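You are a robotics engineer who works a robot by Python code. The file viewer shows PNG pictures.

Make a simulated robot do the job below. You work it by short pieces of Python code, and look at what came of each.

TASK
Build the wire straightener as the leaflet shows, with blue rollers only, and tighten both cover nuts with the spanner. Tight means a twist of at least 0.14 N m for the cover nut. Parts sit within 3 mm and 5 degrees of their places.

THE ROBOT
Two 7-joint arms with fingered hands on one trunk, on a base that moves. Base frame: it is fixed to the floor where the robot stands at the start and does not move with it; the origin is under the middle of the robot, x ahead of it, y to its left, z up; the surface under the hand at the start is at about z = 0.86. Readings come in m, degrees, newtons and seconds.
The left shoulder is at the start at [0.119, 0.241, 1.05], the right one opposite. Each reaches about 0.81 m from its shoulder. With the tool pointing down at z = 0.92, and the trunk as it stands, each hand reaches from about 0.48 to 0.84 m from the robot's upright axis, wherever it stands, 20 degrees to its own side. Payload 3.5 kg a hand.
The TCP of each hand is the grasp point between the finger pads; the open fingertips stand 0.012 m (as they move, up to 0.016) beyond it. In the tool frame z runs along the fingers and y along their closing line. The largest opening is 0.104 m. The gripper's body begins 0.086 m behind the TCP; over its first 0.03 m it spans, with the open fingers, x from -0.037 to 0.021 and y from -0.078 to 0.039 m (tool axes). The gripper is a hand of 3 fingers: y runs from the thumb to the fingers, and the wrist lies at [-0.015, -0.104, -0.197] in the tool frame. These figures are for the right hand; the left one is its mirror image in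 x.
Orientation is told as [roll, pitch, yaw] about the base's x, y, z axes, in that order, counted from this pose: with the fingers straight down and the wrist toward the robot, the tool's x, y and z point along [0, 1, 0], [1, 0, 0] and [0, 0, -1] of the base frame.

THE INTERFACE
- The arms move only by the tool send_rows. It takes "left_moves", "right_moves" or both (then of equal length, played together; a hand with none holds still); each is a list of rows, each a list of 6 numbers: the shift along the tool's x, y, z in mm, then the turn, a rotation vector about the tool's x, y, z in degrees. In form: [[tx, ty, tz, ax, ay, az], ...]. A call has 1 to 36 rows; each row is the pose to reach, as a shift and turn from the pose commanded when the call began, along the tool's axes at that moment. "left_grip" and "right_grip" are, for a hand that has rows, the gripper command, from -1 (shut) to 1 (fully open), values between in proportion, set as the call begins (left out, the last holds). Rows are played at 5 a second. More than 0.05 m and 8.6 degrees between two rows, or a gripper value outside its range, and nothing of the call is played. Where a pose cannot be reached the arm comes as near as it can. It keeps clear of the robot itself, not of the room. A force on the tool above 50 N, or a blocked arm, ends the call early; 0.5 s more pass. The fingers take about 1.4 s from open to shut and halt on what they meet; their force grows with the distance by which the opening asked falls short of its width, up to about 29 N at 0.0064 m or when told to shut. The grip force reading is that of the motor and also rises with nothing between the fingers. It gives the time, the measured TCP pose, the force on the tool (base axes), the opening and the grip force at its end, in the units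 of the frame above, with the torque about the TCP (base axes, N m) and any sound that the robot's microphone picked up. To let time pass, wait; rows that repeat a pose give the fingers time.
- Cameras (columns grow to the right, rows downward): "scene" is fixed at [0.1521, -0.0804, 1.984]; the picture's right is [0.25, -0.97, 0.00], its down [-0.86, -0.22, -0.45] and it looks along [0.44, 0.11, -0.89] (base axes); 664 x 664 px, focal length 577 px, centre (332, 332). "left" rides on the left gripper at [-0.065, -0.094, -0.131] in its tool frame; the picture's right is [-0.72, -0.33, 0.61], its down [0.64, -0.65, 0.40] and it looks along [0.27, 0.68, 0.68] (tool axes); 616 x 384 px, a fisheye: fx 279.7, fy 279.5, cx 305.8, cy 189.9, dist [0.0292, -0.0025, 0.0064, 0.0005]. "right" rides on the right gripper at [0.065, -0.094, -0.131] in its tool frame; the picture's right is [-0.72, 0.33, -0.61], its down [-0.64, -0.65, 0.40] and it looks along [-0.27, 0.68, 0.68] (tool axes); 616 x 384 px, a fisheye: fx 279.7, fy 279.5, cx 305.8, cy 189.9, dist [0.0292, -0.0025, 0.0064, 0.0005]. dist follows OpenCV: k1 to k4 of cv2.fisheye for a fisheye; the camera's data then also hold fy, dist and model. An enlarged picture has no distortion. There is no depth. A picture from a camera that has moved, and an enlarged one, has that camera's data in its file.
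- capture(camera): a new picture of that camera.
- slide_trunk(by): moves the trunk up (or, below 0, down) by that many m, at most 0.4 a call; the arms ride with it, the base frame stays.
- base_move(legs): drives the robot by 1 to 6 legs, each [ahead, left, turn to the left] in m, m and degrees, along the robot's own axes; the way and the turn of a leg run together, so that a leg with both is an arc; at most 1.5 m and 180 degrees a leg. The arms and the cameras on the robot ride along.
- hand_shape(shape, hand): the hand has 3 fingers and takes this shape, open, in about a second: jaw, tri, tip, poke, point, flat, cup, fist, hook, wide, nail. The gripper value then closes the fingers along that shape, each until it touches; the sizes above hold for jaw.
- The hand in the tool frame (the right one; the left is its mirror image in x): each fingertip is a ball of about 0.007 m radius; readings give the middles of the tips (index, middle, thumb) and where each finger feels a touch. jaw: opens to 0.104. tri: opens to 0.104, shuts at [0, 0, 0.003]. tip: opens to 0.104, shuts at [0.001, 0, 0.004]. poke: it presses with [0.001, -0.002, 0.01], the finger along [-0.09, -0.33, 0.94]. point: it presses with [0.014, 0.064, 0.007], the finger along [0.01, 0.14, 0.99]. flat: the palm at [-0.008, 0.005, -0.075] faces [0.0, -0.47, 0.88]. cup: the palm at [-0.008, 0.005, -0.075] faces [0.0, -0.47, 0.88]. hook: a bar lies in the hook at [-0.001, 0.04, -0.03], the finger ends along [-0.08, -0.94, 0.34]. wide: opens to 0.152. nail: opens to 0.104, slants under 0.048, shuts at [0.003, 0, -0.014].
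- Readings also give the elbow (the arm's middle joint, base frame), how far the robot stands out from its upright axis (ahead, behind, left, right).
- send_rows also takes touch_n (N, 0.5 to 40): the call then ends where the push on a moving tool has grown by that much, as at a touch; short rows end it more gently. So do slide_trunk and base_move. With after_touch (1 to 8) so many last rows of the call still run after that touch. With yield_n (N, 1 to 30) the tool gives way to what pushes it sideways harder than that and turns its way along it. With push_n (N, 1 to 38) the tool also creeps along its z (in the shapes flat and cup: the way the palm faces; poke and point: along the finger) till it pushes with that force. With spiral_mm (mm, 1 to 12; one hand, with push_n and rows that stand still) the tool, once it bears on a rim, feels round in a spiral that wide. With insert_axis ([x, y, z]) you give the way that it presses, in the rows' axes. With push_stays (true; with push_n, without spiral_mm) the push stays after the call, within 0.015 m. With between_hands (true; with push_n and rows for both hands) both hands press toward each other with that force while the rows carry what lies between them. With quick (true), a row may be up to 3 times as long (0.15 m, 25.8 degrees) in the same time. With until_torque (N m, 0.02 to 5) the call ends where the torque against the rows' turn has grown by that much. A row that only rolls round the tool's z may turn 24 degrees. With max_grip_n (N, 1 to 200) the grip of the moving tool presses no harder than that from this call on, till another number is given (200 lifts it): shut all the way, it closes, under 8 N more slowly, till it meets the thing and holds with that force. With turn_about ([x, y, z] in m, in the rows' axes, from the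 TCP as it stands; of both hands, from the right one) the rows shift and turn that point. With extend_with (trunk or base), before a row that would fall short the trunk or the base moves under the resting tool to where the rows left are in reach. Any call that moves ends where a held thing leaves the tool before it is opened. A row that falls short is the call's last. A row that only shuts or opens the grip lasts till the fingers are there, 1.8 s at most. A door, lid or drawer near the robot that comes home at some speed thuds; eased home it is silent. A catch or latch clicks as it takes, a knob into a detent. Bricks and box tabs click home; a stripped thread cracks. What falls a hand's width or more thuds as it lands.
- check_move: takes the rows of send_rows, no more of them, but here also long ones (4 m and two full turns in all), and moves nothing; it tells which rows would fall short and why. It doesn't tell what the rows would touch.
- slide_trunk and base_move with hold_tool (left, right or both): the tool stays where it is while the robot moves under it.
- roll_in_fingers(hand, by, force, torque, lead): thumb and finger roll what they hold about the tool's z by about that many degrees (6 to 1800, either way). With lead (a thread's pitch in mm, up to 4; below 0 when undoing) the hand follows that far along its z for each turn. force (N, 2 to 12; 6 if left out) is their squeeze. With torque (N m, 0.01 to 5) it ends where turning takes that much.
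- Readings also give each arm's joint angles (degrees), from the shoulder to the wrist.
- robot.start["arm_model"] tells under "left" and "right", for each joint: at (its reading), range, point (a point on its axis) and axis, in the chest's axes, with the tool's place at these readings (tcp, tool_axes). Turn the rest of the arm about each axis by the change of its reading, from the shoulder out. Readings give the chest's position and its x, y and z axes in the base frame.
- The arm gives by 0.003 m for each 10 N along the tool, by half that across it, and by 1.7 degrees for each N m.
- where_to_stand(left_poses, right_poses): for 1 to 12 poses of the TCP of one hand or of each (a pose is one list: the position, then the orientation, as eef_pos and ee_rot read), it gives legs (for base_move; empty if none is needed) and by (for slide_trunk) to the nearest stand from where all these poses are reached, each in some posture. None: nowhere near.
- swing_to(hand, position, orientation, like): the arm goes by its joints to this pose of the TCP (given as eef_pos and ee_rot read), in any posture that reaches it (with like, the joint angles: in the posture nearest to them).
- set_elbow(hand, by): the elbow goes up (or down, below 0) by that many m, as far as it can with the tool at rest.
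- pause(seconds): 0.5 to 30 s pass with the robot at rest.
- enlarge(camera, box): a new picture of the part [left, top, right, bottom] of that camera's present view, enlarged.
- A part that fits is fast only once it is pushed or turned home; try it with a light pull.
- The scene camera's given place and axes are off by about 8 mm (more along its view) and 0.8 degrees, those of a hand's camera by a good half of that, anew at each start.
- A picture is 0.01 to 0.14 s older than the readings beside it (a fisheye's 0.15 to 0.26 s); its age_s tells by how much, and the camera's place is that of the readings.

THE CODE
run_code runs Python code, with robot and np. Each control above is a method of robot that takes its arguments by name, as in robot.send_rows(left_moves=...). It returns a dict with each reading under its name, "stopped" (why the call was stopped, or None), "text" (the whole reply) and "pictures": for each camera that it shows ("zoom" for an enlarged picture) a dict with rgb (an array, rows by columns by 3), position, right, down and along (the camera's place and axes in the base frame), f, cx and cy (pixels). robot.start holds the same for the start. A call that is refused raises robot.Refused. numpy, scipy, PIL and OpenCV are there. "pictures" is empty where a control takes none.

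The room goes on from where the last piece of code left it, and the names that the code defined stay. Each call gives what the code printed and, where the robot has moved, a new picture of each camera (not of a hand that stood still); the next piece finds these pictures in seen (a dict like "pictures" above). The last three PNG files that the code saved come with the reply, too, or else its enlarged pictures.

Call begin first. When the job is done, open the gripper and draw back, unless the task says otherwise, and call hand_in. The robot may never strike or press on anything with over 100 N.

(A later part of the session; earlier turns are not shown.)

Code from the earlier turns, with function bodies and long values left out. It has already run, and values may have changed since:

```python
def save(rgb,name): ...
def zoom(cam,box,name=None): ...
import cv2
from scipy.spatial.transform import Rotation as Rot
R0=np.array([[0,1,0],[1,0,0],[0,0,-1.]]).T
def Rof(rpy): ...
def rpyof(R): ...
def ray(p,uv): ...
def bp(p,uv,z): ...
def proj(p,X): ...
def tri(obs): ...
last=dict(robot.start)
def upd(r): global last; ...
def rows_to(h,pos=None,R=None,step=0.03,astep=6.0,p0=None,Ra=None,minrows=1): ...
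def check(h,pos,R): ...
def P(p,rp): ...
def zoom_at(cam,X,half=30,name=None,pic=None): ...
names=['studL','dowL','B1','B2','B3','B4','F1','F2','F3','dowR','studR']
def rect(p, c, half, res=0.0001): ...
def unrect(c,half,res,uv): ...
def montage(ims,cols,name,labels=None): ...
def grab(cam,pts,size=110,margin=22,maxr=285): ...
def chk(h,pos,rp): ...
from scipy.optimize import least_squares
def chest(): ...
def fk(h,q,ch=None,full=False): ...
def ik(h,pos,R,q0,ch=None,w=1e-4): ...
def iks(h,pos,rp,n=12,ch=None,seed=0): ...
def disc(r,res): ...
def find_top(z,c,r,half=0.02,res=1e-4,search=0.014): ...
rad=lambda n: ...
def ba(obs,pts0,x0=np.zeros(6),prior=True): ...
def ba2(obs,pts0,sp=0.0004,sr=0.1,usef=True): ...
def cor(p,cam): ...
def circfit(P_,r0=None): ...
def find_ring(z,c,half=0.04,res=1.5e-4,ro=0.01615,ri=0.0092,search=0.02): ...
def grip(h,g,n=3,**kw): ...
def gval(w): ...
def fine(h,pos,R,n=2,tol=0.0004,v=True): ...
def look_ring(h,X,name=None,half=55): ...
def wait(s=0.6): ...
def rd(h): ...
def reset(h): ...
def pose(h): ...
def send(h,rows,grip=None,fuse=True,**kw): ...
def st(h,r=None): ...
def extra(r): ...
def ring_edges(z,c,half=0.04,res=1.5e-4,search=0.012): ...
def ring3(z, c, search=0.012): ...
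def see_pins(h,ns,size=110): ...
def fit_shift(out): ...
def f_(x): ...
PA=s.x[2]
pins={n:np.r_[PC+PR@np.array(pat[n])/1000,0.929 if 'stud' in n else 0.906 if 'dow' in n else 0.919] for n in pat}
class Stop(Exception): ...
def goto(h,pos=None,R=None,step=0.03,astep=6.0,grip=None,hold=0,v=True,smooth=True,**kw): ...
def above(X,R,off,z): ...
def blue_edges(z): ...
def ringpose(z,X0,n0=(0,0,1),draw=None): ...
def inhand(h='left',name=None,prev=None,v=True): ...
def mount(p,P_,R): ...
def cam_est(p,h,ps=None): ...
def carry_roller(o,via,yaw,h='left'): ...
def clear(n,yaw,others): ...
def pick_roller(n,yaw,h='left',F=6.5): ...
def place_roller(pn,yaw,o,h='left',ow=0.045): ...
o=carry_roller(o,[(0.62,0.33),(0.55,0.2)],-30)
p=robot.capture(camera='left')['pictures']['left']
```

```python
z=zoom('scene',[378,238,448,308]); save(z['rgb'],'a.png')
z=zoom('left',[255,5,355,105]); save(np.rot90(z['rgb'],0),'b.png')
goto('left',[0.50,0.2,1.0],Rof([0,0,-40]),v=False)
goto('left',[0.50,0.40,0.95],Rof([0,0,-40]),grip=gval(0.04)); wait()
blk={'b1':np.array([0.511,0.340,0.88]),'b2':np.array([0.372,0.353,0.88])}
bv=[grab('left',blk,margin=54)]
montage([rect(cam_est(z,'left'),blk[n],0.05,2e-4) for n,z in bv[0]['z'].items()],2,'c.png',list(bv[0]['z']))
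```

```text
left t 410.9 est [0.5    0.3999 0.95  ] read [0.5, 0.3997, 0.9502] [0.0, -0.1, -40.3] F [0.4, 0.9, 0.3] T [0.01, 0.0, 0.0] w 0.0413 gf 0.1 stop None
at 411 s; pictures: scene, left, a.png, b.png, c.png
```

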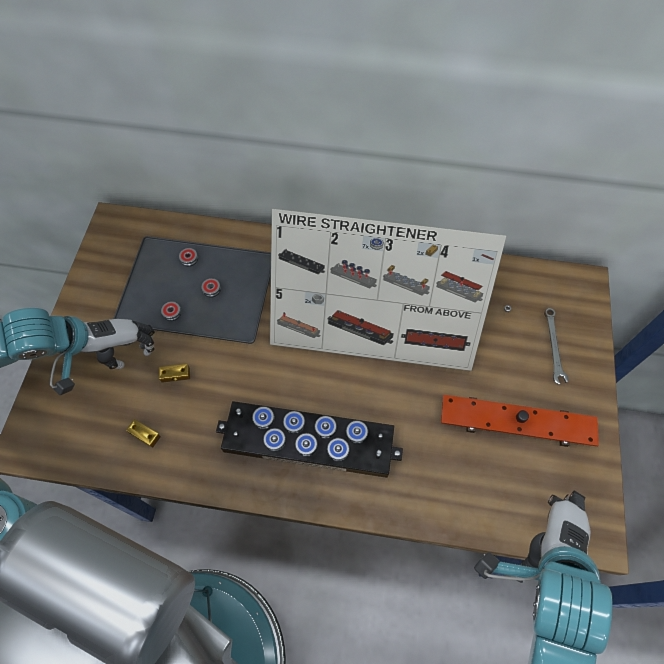

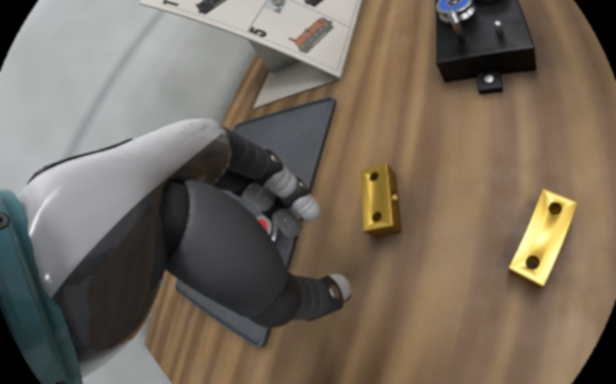

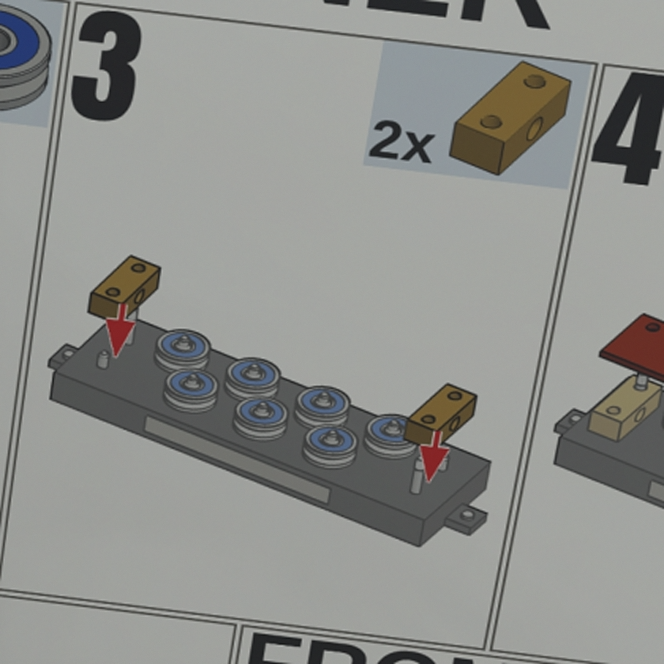

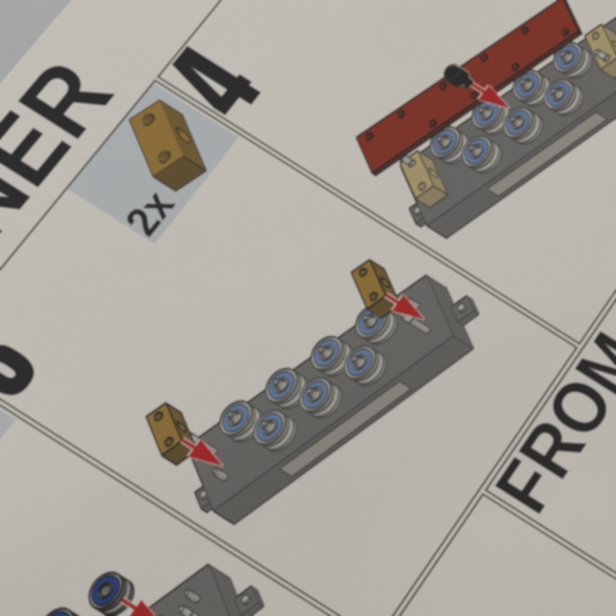

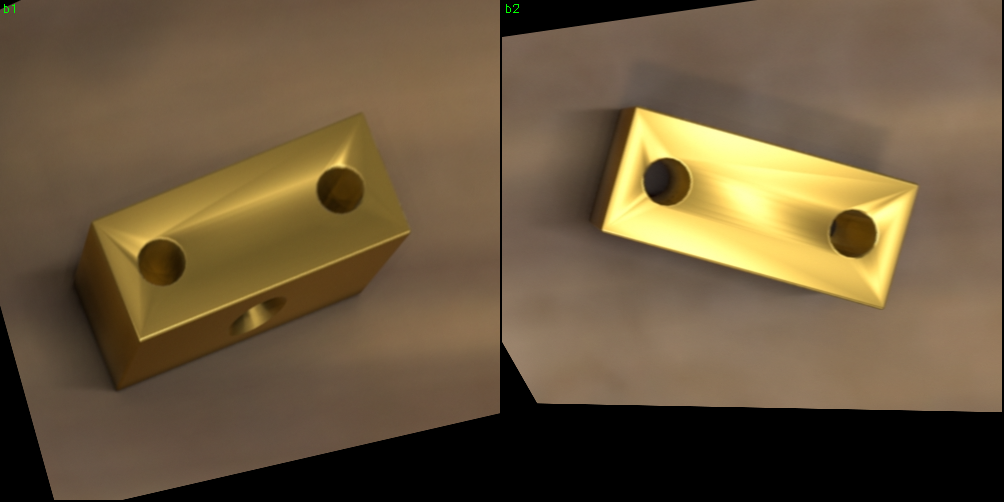

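```python
ims=[]
goto('left',[0.68,0.30,0.93],Rof([0,0,-95])); wait()
ims.append(zoom_at('left',blk['b1'],55)['rgb']); ims.append(zoom_at('left',blk['b2'],45)['rgb'])
goto('left',[0.55,0.30,0.93],Rof([0,0,-100])); wait()
ims.append(zoom_at('left',blk['b2'],55)['rgb'])
montage(ims,3,'a.png')
```

```text
left t 414.5 est [0.6801 0.2999 0.9301] read [0.6802, 0.2995, 0.9304] [-0.2, -0.2, -95.0] F [0.4, -1.2, 1.3] T [0.03, -0.01, 0.01] w 0.0413 gf 0.0 stop None
left t 417.0 est [0.5505 0.2997 0.9297] read [0.5521, 0.2988, 0.9289] [0.1, 0.3, -99.8] F [-0.3, -0.4, 0.2] T [-0.03, -0.01, -0.01] w 0.0413 gf 0.0 stop None
at 418 s; pictures: scene, left, a.png
```

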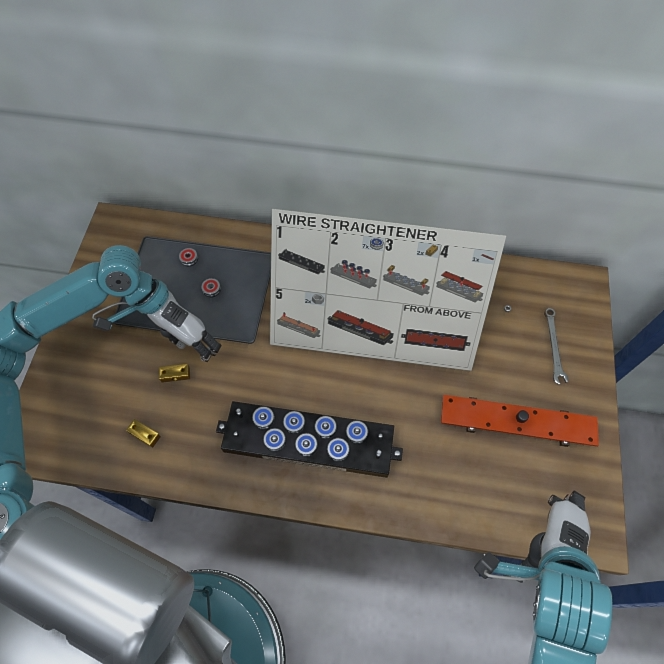

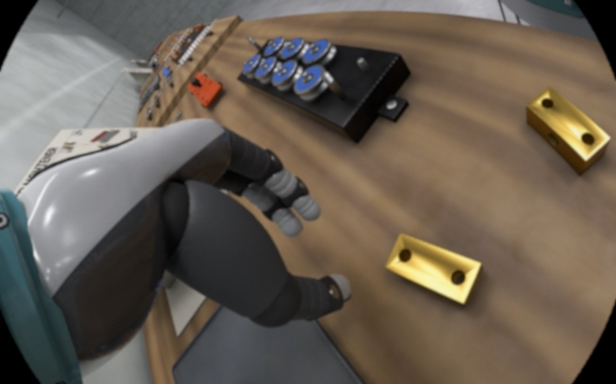

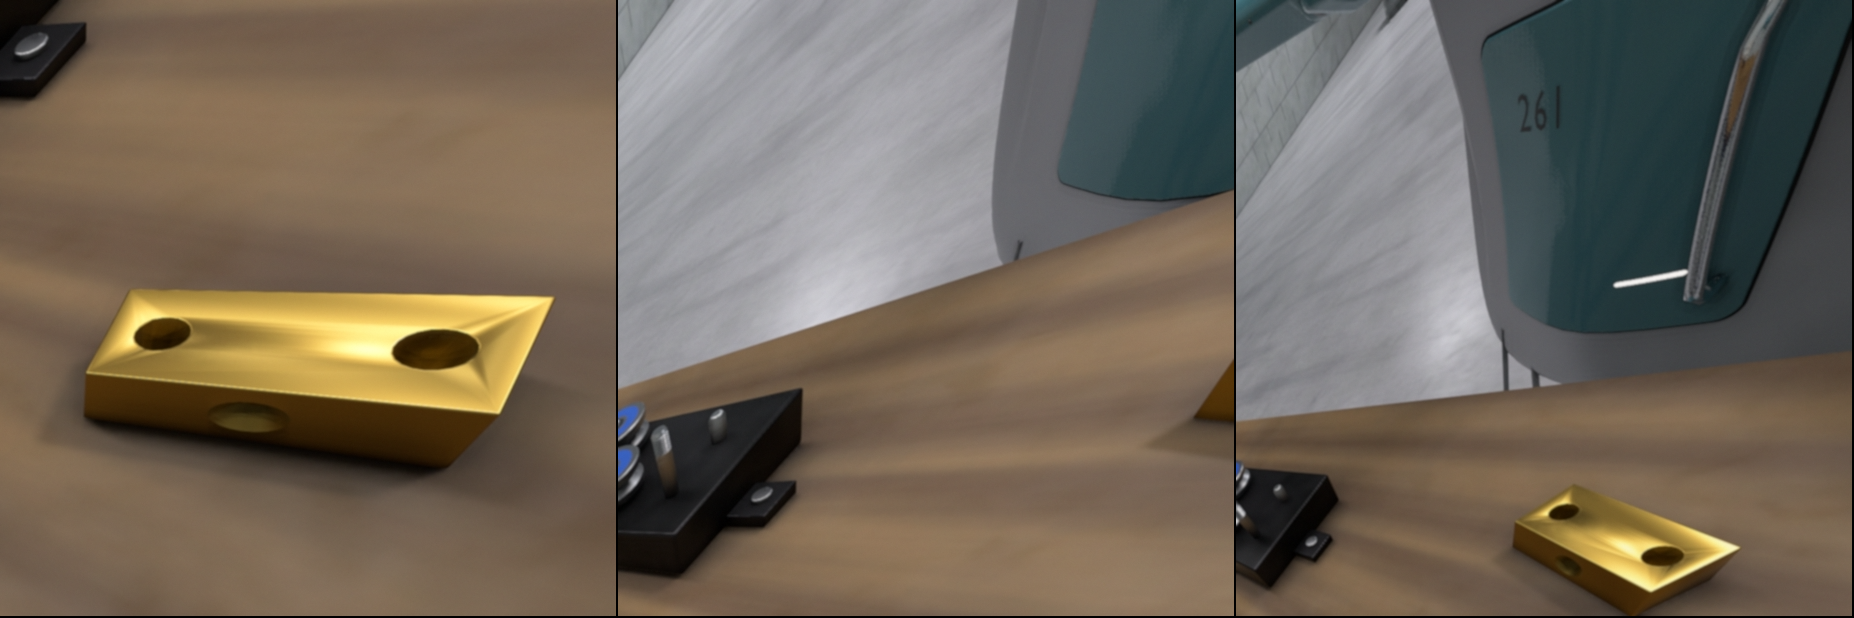

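```python
def find_hole(z,c,r,half=0.012,res=0.6e-4,search=0.003,sign=1,chan=None):
    im=rect(z,c,half,res); f=im.astype(np.float32); g=f.sum(2)/3 if chan is None else chan(f)
    g=cv2.GaussianBlur(np.log(g+15) if chan is None else g,(0,0),1.5); n=g.shape[0]; T=np.radians(np.arange(0,360,5))
    gx=cv2.Sobel(g,cv2.CV_32F,1,0)/8; gy=cv2.Sobel(g,cv2.CV_32F,0,1)/8
    mag=np.hypot(gx,gy); th=np.percentile(mag,90); gxn=gx/np.maximum(mag,th)*sign; gyn=gy/np.maximum(mag,th)*sign
    k=int(r/res)+6; a=np.arange(-k,k+1); rr=np.hypot(a[:,None],a[None,:])+1e-6; ring=np.exp(-((rr-r/res)/3)**2)
    sc=cv2.filter2D(gxn,-1,(ring*a[None,:]/rr).astype(np.float32))+cv2.filter2D(gyn,-1,(ring*a[:,None]/rr).astype(np.float32))
    b=(np.arange(n)-(n-1)/2)*res; sc[np.hypot(b[:,None],b[None,:])>search]=-1e9
    v,u=np.unravel_index(sc.argmax(),sc.shape); x=np.array([u,v,r/res],float)
    for wd in(0.0006,0.00035):
        q=x[2]+np.linspace(-wd,wd,31)/res; xs=x[0]+np.cos(T)[:,None]*q; ys=x[1]+np.sin(T)[:,None]*q
        P_=cv2.remap(g,xs.astype(np.float32),ys.astype(np.float32),cv2.INTER_LINEAR); D=np.gradient(P_,axis=1)*sign; kk=D.argmax(1); i=np.arange(len(T))
        ok=(kk>0)&(kk<30)&(D[i,kk]>0.25*np.median(D[i,kk])); px,py=xs[i,kk][ok],ys[i,kk][ok]
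        if ok.sum()<10: return None,0,0,im
        s=least_squares(lambda x:np.hypot(px-x[0],py-x[1])-x[2],x,loss='cauchy',f_scale=1.0); x=s.x
    cv2.circle(im,(int(x[0]*16),int(x[1]*16)),int(x[2]*16),(255,0,0),1,cv2.LINE_AA,4)
    return unrect(c,half,res,x[:2]),x[2]*res,int((np.abs(s.fun)<2).sum()),cv2.resize(im,(200,200),interpolation=cv2.INTER_AREA)
def see_block(h,c,ang,search=0.004,name='a.png',half=60):
    u=np.array([np.cos(np.radians(ang)),np.sin(np.radians(ang)),0]); z=cam_est(zoom_at(h,c,half,pic=cam_est(robot.capture(camera=h)['pictures'][h],h)),h)
    H=[find_hole(z,c+s*0.019*u,0.0046,search=search) for s in(1,-1)]
    montage([cv2.resize(rect(z,c,0.045,2e-4),(400,400))]+[x[3] for x in H],3,name)
    A,B=H[0][0],H[1][0]; d=np.linalg.norm(A-B); o=z['position']; C=(A+B)/2
    print('  holes',A,B,'r',[round(x[1]*1000,2) for x in H],[x[2] for x in H],'dist',round(d*1000,2),'centre',C,'ang',round(np.degrees(np.arctan2(*(A-B)[[1,0]])),2),'if 38:',o+(C-o)*0.038/d)
    return A,B,o
c=np.array([0.5148,0.3397,0.881])
Rp=Rof([0,0,-68]); goto('left',above(c,Rp,(0.002,-0.001),0.93),Rp,grip=gval(0.072)); wait()
A,B,o_=see_block('left',c,-68,0.006)
```

```text
left t 419.8 est [0.5133 0.3381 0.9302] read [0.5132, 0.3384, 0.9306] [0.0, -0.1, -67.9] F [-0.4, 0.6, 0.8] T [0.01, 0.0, 0.0] w 0.0684 gf 0.1 stop None
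  holes [0.5226 0.3216 0.881 ] [0.5083 0.3572 0.881 ] r [np.float64(4.53), np.float64(4.73)] [56, 52] dist 38.44 centre [0.5155 0.3394 0.881 ] ang -68.16 if 38: [0.5144 0.34   0.883 ]
at 420 s; pictures: scene, left, a.png
```

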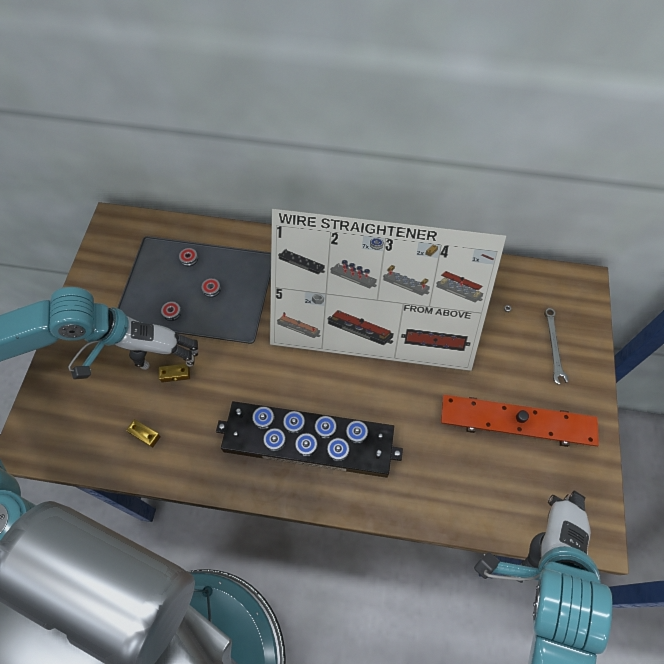

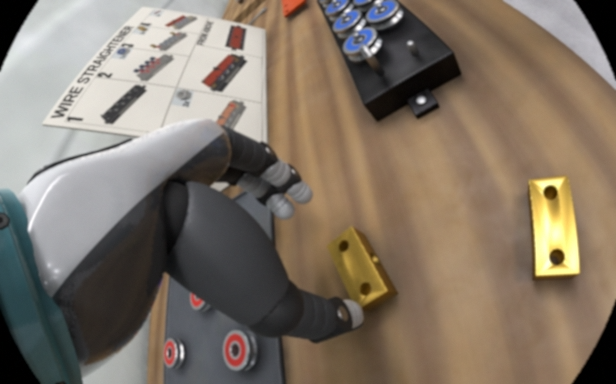

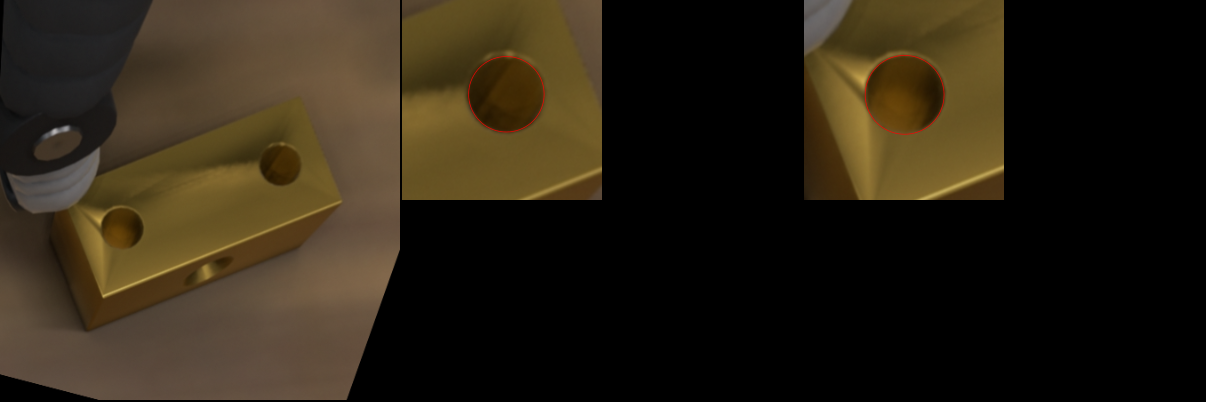

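```python
c=np.array([0.5146,0.3399,0.882]); Rp=Rof([0,0,-68.2])
goto('left',above(c,Rp,(0.0025,-0.0005),0.897),Rp,step=0.012); wait()
A,B,o_=see_block('left',c,-68,0.003,'b.png')
r=goto('left',above(c,Rp,(0.0025,-0.0005),0.8765),Rp,step=0.002,touch_n=3,hold=1); extra(r); wait()
zb0=cam_est(zoom('left',[250,175,390,315]),'left'); save(zb0['rgb'],'c.png')
grip('left',-1,7,max_grip_n=12); wait()
goto('left',pose('left')[0]+[0,0,0.005],step=0.002); r=wait(1.0); extra(r)
zb1=cam_est(zoom('left',[250,175,390,315]),'left'); save(zb1['rgb'],'a.png')
```

```text
left t 421.9 est [0.5125 0.3388 0.8972] read [0.5124, 0.3401, 0.898] [-0.1, 0.0, -68.5] F [0.0, -0.5, 0.0] T [0.03, -0.01, -0.03] w 0.0684 gf 0.1 stop None
  holes [0.5231 0.3221 0.882 ] [0.5087 0.3576 0.882 ] r [np.float64(4.53), np.float64(4.62)] [58, 62] dist 38.34 centre [0.5159 0.3399 0.882 ] ang -67.98 if 38: [0.5151 0.3404 0.8832]
left t 425.2 est [0.5125 0.3385 0.8763] read [0.5124, 0.3384, 0.8756] [-0.1, 0.0, -68.5] F [-0.3, -0.2, 0.2] T [0.0, -0.01, 0.02] w 0.0684 gf 0.0 stop None
 grip -1 w 0.0518 gf 11.5 [[-0.0064, 0.0317, 0.0032], [0.0105, 0.0323, 0.0038], [-0.0002, -0.0341, 0.0027]] {'left_touch': [[-0.0054, 0.0281, 0.0035], [0.0113, 0.0288, 0.0044], [0.0003, -0.03, 0.0029]]} None
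left t 429.9 est [0.5125 0.3384 0.8812] read [0.5126, 0.3377, 0.8805] [-0.1, 0.0, -68.5] F [0.2, 0.4, -1.8] T [-0.05, 0.01, 0.01] w 0.052 gf 11.7 stop None
   > left_mean force: [-0.37, 0.18, -2.15]
   > left_touch: [[-0.0066, 0.0279, 0.0043], [0.0111, 0.0282, 0.0046], [-0.0003, -0.0305, 0.0036]]
   > right_mean force: [-0.11, -0.03, -0.21]
at 431 s; pictures: scene, left, b.png, c.png, a.png
```

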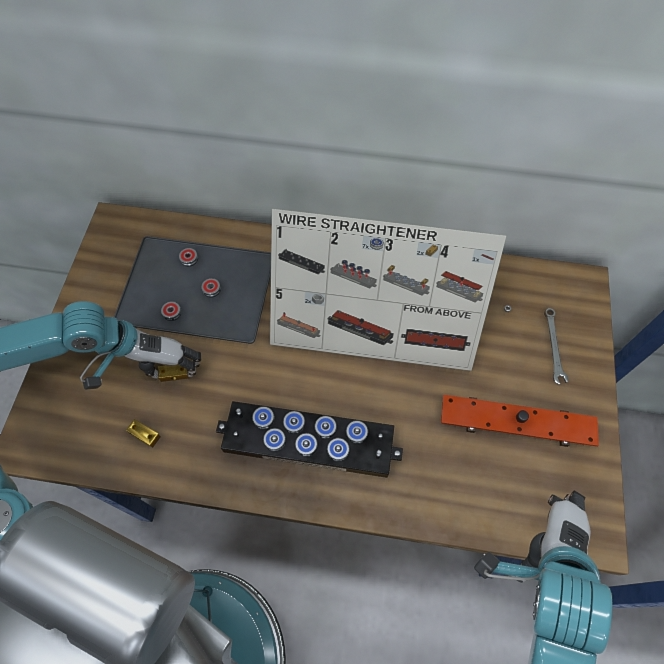

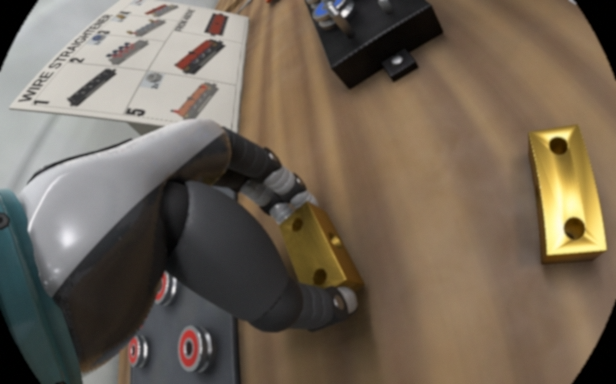

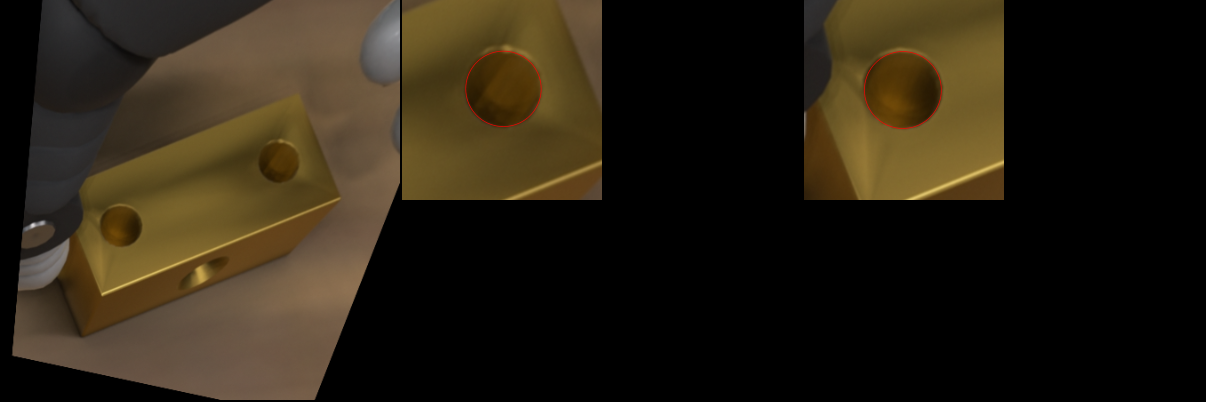

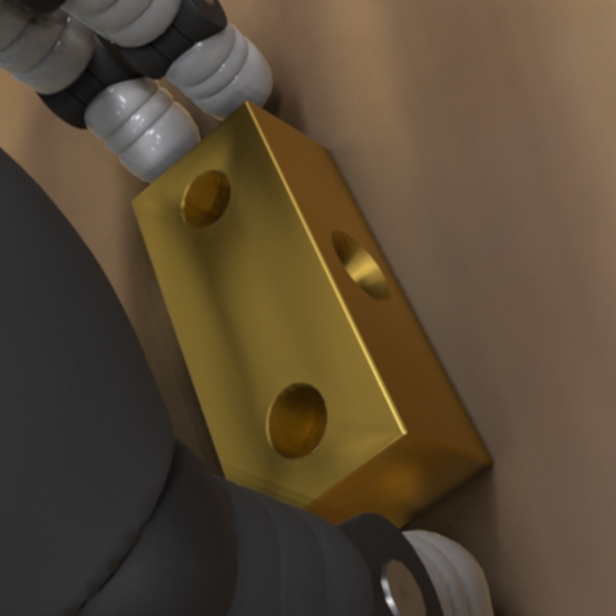

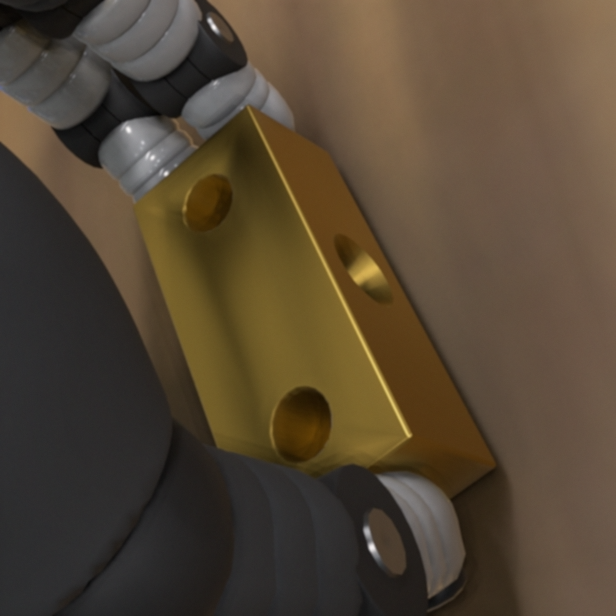

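```python
def block_inhand(h='left',zt=-0.0062,name='a.png'):
    I=(np.zeros(3),R0.copy()); z=cam_est(zoom(h,[250,175,390,315]),h,I)
    c=R0@np.array([0.003,-0.0005,zt]); H=[find_hole(z,c+np.array([s*0.019,0,0]),0.0046,search=0.004) for s in(1,-1)]
    montage([cv2.resize(rect(z,c,0.045,2e-4),(400,400))]+[x[3] for x in H],3,name)
    A,B=R0.T@H[0][0],R0.T@H[1][0]; ang=np.degrees(np.arctan2((A-B)[0],(A-B)[1]))
    print('  in hand: holes',(A*1000).round(2),(B*1000).round(2),'dist',round(np.linalg.norm(A-B)*1000,2),'ang',round(ang,2),[x[2] for x in H],'w',last[h+'_width'],'gf',last[h+'_gripper_force'])
    return A,B,ang
A,B,ang=block_inhand()
PY=np.degrees(PA)
goto('left',pose('left')[0]*[1,1,0]+[0,0,0.90],step=0.008,v=False)
goto('left',[0.46,0.29,0.90],Rof([0,0,PY-ang]),step=0.02,astep=4); wait(); A,B,ang=block_inhand()
goto('left',pose('left')[0]*[1,1,0]+[0,0,0.96],step=0.015,v=False)
mid=(pins['studL']+pins['dowL'])/2; Rq=Rof([0,0,PY-ang])
goto('left',above(mid,Rq,(A+B)/2,0.955),Rq,step=0.02); wait(); A,B,ang=block_inhand(); print(last['left_joint angles'])
out,ims,lab=see_pins('left',names); print(fit_shift(out)); montage(ims,6,'b.png',lab)
```

```text
in hand: holes [ 2.52 17.22 -6.2 ] [  1.99 -20.81  -6.2 ] dist 38.04 ang 0.8 [58, 63] w 0.052 gf 12.0
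left t 437.4 est [0.4601 0.2902 0.9   ] read [0.4603, 0.2907, 0.8999] [0.0, -0.1, 5.0] F [-0.6, 0.6, -1.9] T [-0.01, -0.02, 0.03] w 0.0519 gf 12.2 stop None
  in hand: holes [ 2.58 17.15 -6.2 ] [  2.42 -20.75  -6.2 ] dist 37.9 ang 0.24 [52, 60] w 0.0519 gf 11.6
left t 442.4 est [0.4373 0.1706 0.955 ] read [0.4378, 0.1696, 0.9535] [-0.1, -0.1, 5.5] F [0.7, -0.4, -2.4] T [-0.01, -0.02, 0.0] w 0.0511 gf 12.2 stop None
  in hand: holes [ 2.53 16.93 -6.2 ] [  2.64 -20.7   -6.2 ] dist 37.63 ang -0.16 [51, 50] w 0.0511 gf 12.1
[135.8, 24.7, -98.7, 123.9, 83.3, -98.3, 121.0]
(array([-0.0001,  0.0017, -0.0009]), {'dowL': 0.26, 'B1': 0.26, 'F1': 0.13, 'B2': 0.13, 'B3': 0.06, 'F2': 0.09, 'F3': 0.17})
at 443 s; pictures: scene, left, a.png, b.png
```

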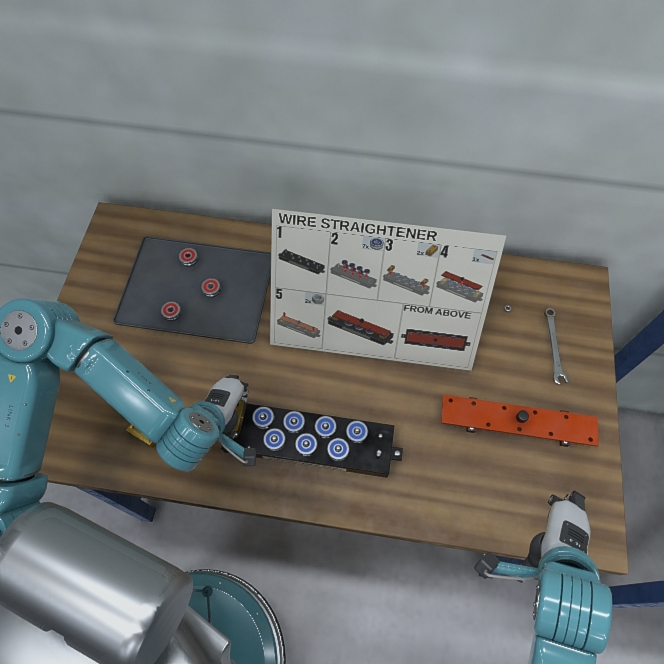

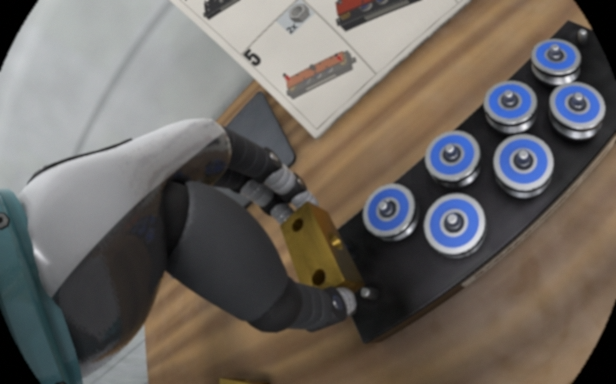

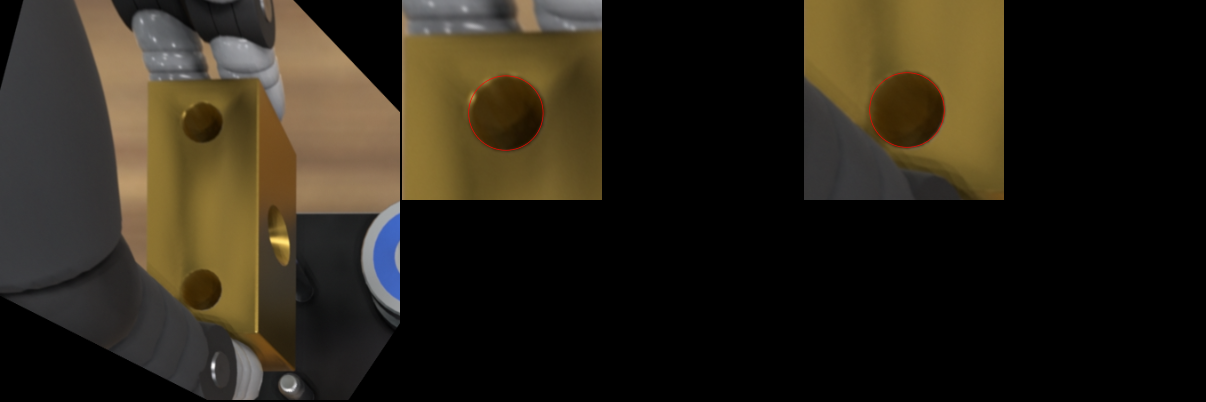

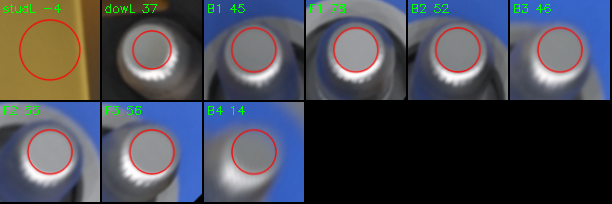

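```python
sh,_=fit_shift(out); Rq=Rof([0,0,PY+ang*0]); 
def lower_block(h,T,off,Rq,zgoal=0.9015,zok=0.9105):
    goto(h,above(T,Rq,off,0.947),Rq,step=0.005,hold=1,v=False); F0=np.array(wait(1.0)[h+'_mean force'])
    for it in range(5):
        r=goto(h,pose(h)[0]*[1,1,0]+[0,0,zgoal],step=0.002,touch_n=4.5,v=False); r=wait(0.8); F=np.array(r[h+'_mean force'])-F0; p=pose(h)[0]
        print('  down to',p,'F',F.round(2),'T',r[h+'_wrist_torque'],r[h+'_width'])
        if p[2]<zok: break
        if np.linalg.norm(F[:2])>0.6: goto(h,p+np.r_[F[:2]/np.linalg.norm(F[:2])*min(0.0008,0.0003*np.linalg.norm(F[:2])),0.0003],hold=1,v=False)
        else: break
lower_block('left',mid+sh,(A+B)/2,Rq)
zoom('left',[250,175,390,315],'a.png')
```

```text
down to [0.4374 0.1722 0.9065] F [0.13 0.08 1.01] T [-0.01, -0.04, 0.0] 0.0514
at 451 s; pictures: scene, left, a.png
```

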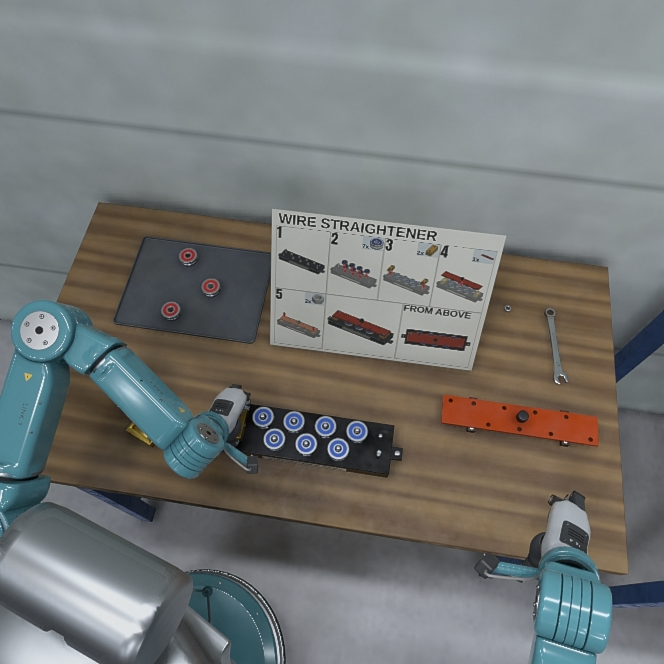

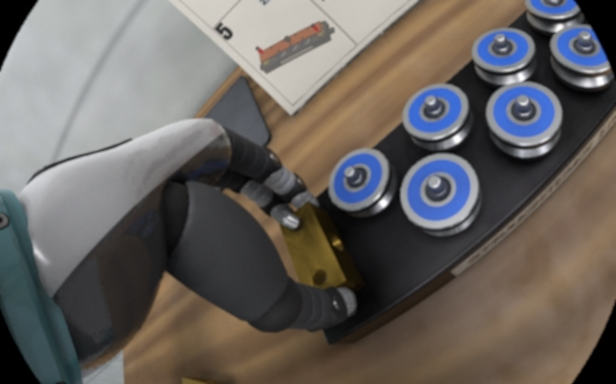

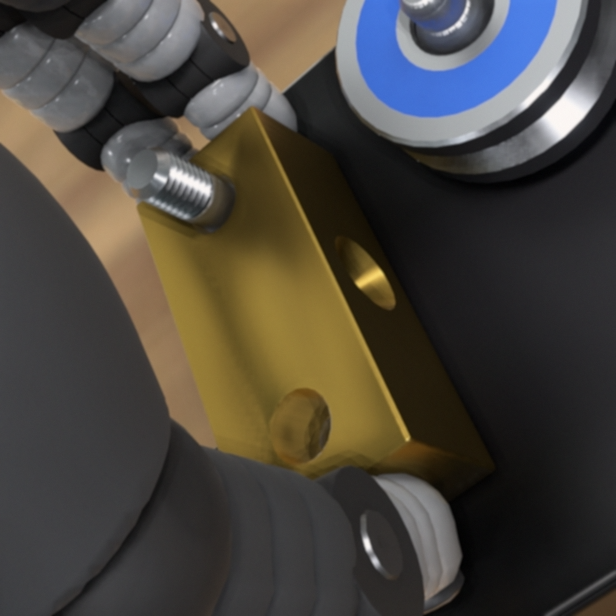

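```python
grip('left',gval(0.070),5); goto('left',pose('left')[0]*[1,1,0]+[0,0,0.96],step=0.01)
def chest_at(x,y,hd,dz=0):
    cp,cR=chest(); x0,y0,h0=last['robot x, y, heading']; Rz=lambda a:Rot.from_euler('z',a,degrees=True).as_matrix()
    T=Rz(hd-h0); return np.array([x,y,0])+T@(cp-[x0,y0,0])+[0,0,dz],T@cR
def marg(h,pos,rp,ch=None,q0=None):
    q,e,m=ik(h,np.array(pos),Rof(rp),np.array(q0 if q0 is not None else [120,40,-85,100,80,-80,50.]),ch); return (round(m) if e<0.002 else -1),q.round(0)
for stand in [(-0.037,0.243,-20),(-0.08,0.08,-10),(-0.1,0.05,0),(-0.08,0.0,-10),(-0.1,0.1,-20)]:
    ch=chest_at(*stand); print(stand,marg('left',[0.372,0.353,0.876],[0,0,-106],ch),marg('left',[0.461,-0.095,0.906],[0,0,5.5],ch),marg('left',[0.461,-0.095,0.96],[0,0,5.5],ch))
```

```text
grip 0.346 w 0.0705 gf 0.1 [[-0.0059, 0.0417, 0.0049], [0.0124, 0.0416, 0.0038], [0.0001, -0.0423, 0.0027]] {} None
left t 454.8 est [0.4372 0.1721 0.9599] read [0.4365, 0.1717, 0.9595] [-0.1, -0.1, 5.4] F [0.5, -0.5, -0.1] T [0.04, -0.02, -0.02] w 0.0705 gf 0.1 stop None
(-0.037, 0.243, -20) (6, array([ 42.,  87., -20., 138., 115., -67., -40.])) (-1, array([114., -23., -90.,  52.,  61., -96.,  98.])) (-1, array([122., -23., -90.,  50.,  68., -97.,  95.]))
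(-0.08, 0.08, -10) (31, array([ 70.,  86., -49., 112., 125., -84., -72.])) (17, array([122.,  -6., -99.,  81.,  71., -90., 102.])) (17, array([129.,  -6., -97.,  78.,  78., -91.,  98.]))
(-0.1, 0.05, 0) (26, array([ 96.,  67., -73.,  96., 123., -89., -75.])) (8, array([118., -15., -94.,  69.,  66., -87.,  90.])) (7, array([125., -16., -93.,  65.,  73., -88.,  87.]))
(-0.08, 0.0, -10) (27, array([ 54.,  95., -38., 101., 131., -88., -88.])) (26, array([ 125.,    9., -102.,  100.,   72.,  -89.,  107.])) (25, array([132.,   9., -99.,  97.,  78., -90., 102.]))
(-0.1, 0.1, -20) (30, array([ 83., 102., -68., 114., 130., -79., -77.])) (25, array([ 123.,    6., -103.,   87.,   72.,  -90.,  106.])) (23, array([ 130.,    5., -101.,   84.,   79.,  -92.,  102.]))
at 455 s; pictures: scene, left
```

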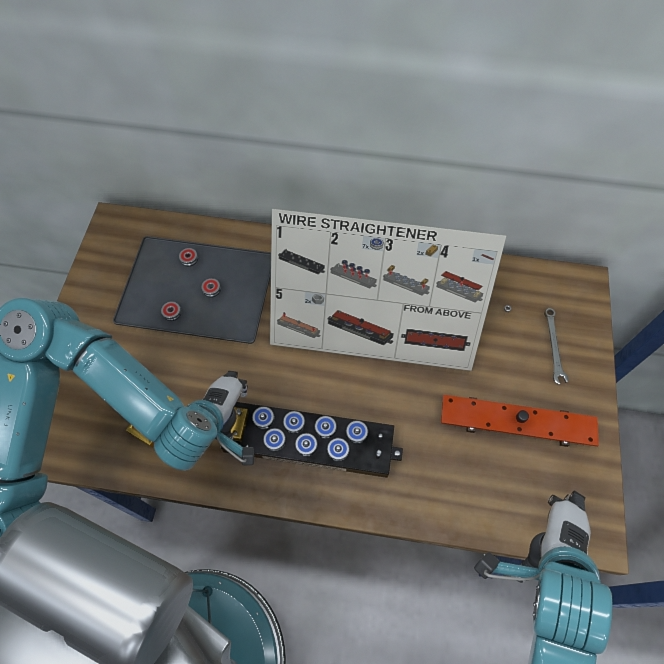

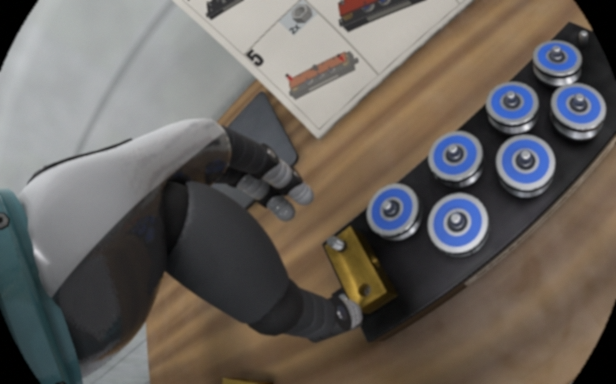

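```python
def drive(x,y,hd,**kw):
    x0,y0,h0=last['robot x, y, heading']; a=np.radians(h0); dx,dy=x-x0,y-y0
    legs=[[float(dx*np.cos(a)+dy*np.sin(a)),float(-dx*np.sin(a)+dy*np.cos(a)),0]]
    if abs(hd-h0)>0.5: legs.append([0,0,float(hd-h0)])
    r=upd(robot.base_move(legs=legs,**kw)); reset('left'); reset('right'); print('base',r['robot x, y, heading'],r['stopped'],r['left_eef_pos'],r['right_eef_pos'])
    if r['stopped']: raise Stop(r['stopped'])
    return r
goto('left',[0.46,0.25,1.02],Rof([0,0,-30]),v=False)
drive(-0.09,0.06,-10)
c=np.array([0.3705,0.3525,0.8825]); Rp=Rof([0,0,-106])
assert chk('left',[0.372,0.353,0.94],[0,0,-106])
goto('left',above(c,Rp,(0.0025,-0.0005),0.96),Rp); goto('left',above(c,Rp,(0.0025,-0.0005),0.92),Rp,step=0.015); wait(); print(last['left_joint angles'],last['left_elbow'])
A,B,o_=see_block('left',c,-106,0.007)
```

```text
base [-0.0904, 0.0579, -9.7] None [0.398, 0.1559, 1.0223] [0.3771, -0.4482, 1.1029]
[0.372, 0.353, 0.94] [0, 0, -106] every row is in reach
left t 463.4 est [0.3685 0.3529 0.9592] read [0.369, 0.353, 0.9585] [0.0, 0.2, -106.0] F [-0.8, -0.3, -0.2] T [-0.01, -0.03, 0.0] w 0.0705 gf 0.1 stop None
left t 465.0 est [0.3677 0.3528 0.9195] read [0.3673, 0.353, 0.9185] [0.1, -0.2, -106.0] F [0.3, 0.6, 0.4] T [-0.04, 0.01, -0.02] w 0.0705 gf 0.0 stop None
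[111.5, 86.6, -85.0, 107.2, 129.3, -89.3, -72.1] [0.1592, 0.5649, 1.0663]
  holes [0.3714 0.3373 0.8825] [0.3688 0.3692 0.8825] r [np.float64(4.76), np.float64(4.55)] [24, 28] dist 31.97 centre [0.3701 0.3532 0.8825] ang -85.27 if 38: [0.3773 0.3346 0.8519]
at 466 s; pictures: scene, right, left, a.png
```

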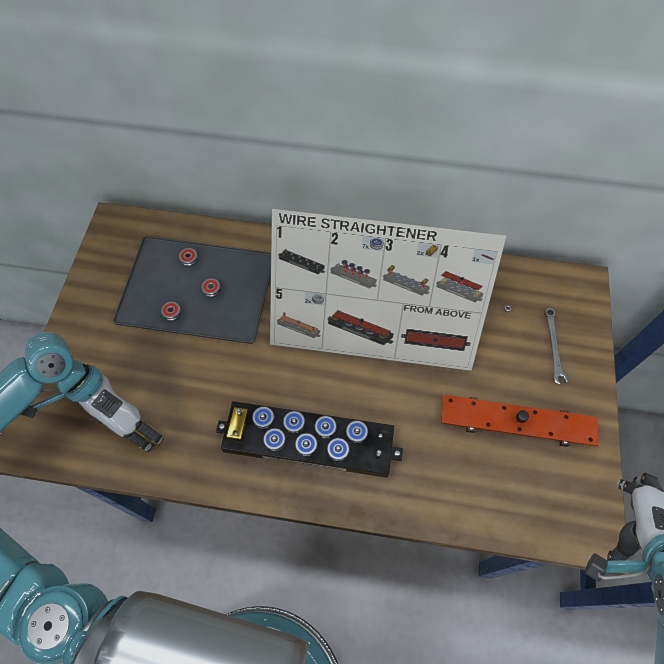

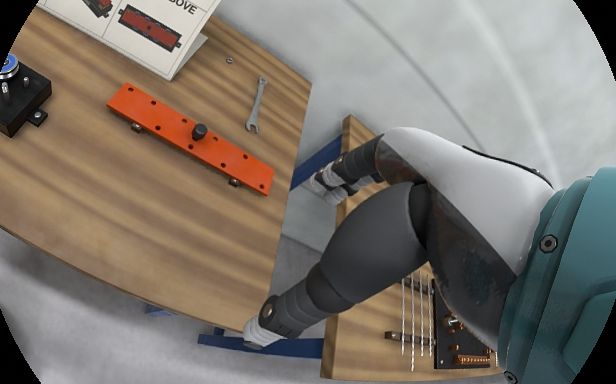

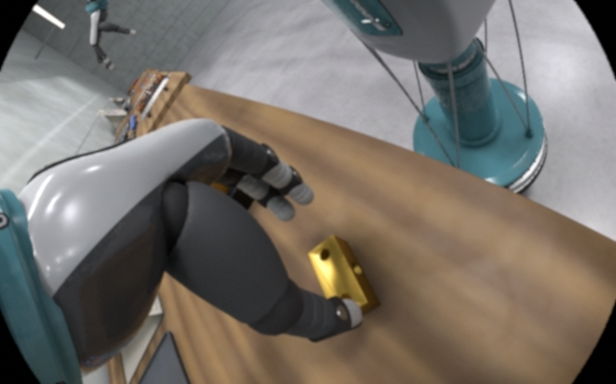

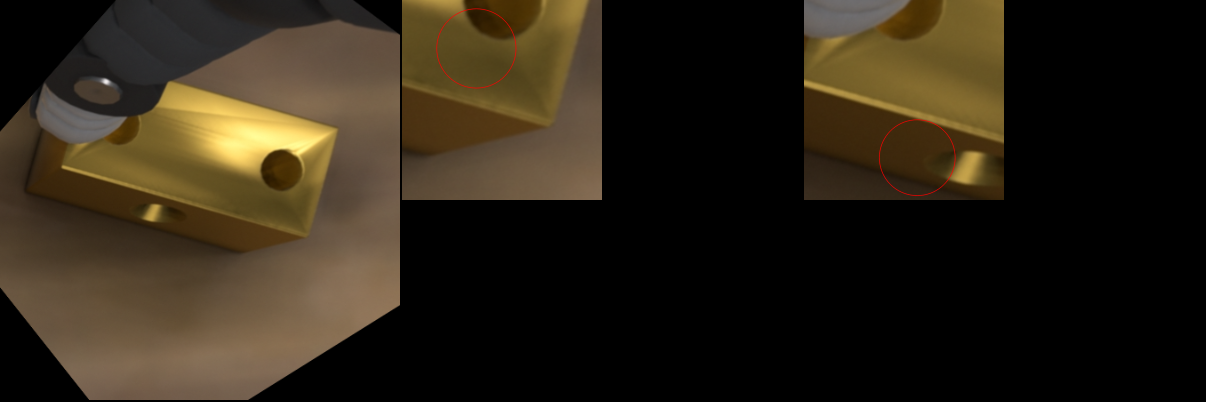

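```python
c=np.array([0.3823,0.3520,0.8825])
goto('left',above(c,Rp,(0.0025,-0.0005),0.92),Rp,v=False); goto('left',above(c,Rp,(0.0025,-0.0005),0.897),Rp,step=0.01); wait()
A,B,o_=see_block('left',c,-106,0.004,'b.png')
d=np.linalg.norm(A-B); assert abs(d-0.038)<0.0008
c=o_+((A+B)/2-o_)*0.038/d; yaw=np.degrees(np.arctan2(*(A-B)[[1,0]])); Rp=Rof([0,0,yaw])
goto('left',above(c,Rp,(0.0025,-0.0005),0.894),Rp,hold=1,v=False)
r=goto('left',above(c,Rp,(0.0025,-0.0005),c[2]-0.0066),Rp,step=0.002,touch_n=3,hold=1); extra(r); wait()
grip('left',-1,7,max_grip_n=13); wait()
goto('left',pose('left')[0]+[0,0,0.005],step=0.002); r=wait(1.0); extra(r)
A,B,ang=block_inhand()
```

```text
left t 467.6 est [0.3797 0.3522 0.8968] read [0.3794, 0.352, 0.896] [0.1, -0.1, -106.0] F [0.2, 0.4, 0.1] T [-0.03, -0.02, -0.01] w 0.0705 gf 0.1 stop None
  holes [0.3771 0.3336 0.8825] [0.3875 0.3702 0.8825] r [np.float64(4.54), np.float64(4.7)] [53, 56] dist 38.08 centre [0.3823 0.3519 0.8825] ang -105.8 if 38: [0.3822 0.3521 0.8828]
left t 471.2 est [0.3797 0.3523 0.8761] read [0.3799, 0.3524, 0.8754] [-0.2, 0.2, -105.9] F [0.2, -0.8, -0.2] T [0.04, 0.02, 0.01] w 0.0705 gf 0.0 stop None
 grip -1 w 0.0519 gf 12.7 [[-0.0057, 0.0325, 0.0036], [0.0111, 0.0329, 0.0035], [0.0, -0.035, 0.003]] {'left_touch': [[-0.0057, 0.0287, 0.0036], [0.0114, 0.0286, 0.0043], [0.0, -0.0296, 0.0035]]} None
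left t 475.8 est [0.3795 0.3522 0.881 ] read [0.3783, 0.3512, 0.8801] [-0.1, 0.3, -105.9] F [-0.5, -1.0, -1.8] T [-0.02, -0.04, -0.03] w 0.051 gf 13.1 stop None
   > left_mean force: [-0.11, 0.09, -2.58]
   > left_touch: [[-0.006, 0.0284, 0.0037], [0.0111, 0.0283, 0.004], [0.0006, -0.0288, 0.0032]]
   > right_mean force: [0.05, -0.1, -0.15]
  in hand: holes [ 2.08 17.96 -6.2 ] [  2.27 -20.16  -6.2 ] dist 38.12 ang -0.27 [55, 61] w 0.051 gf 13.3
at 477 s; pictures: scene, left, b.png, a.png
```

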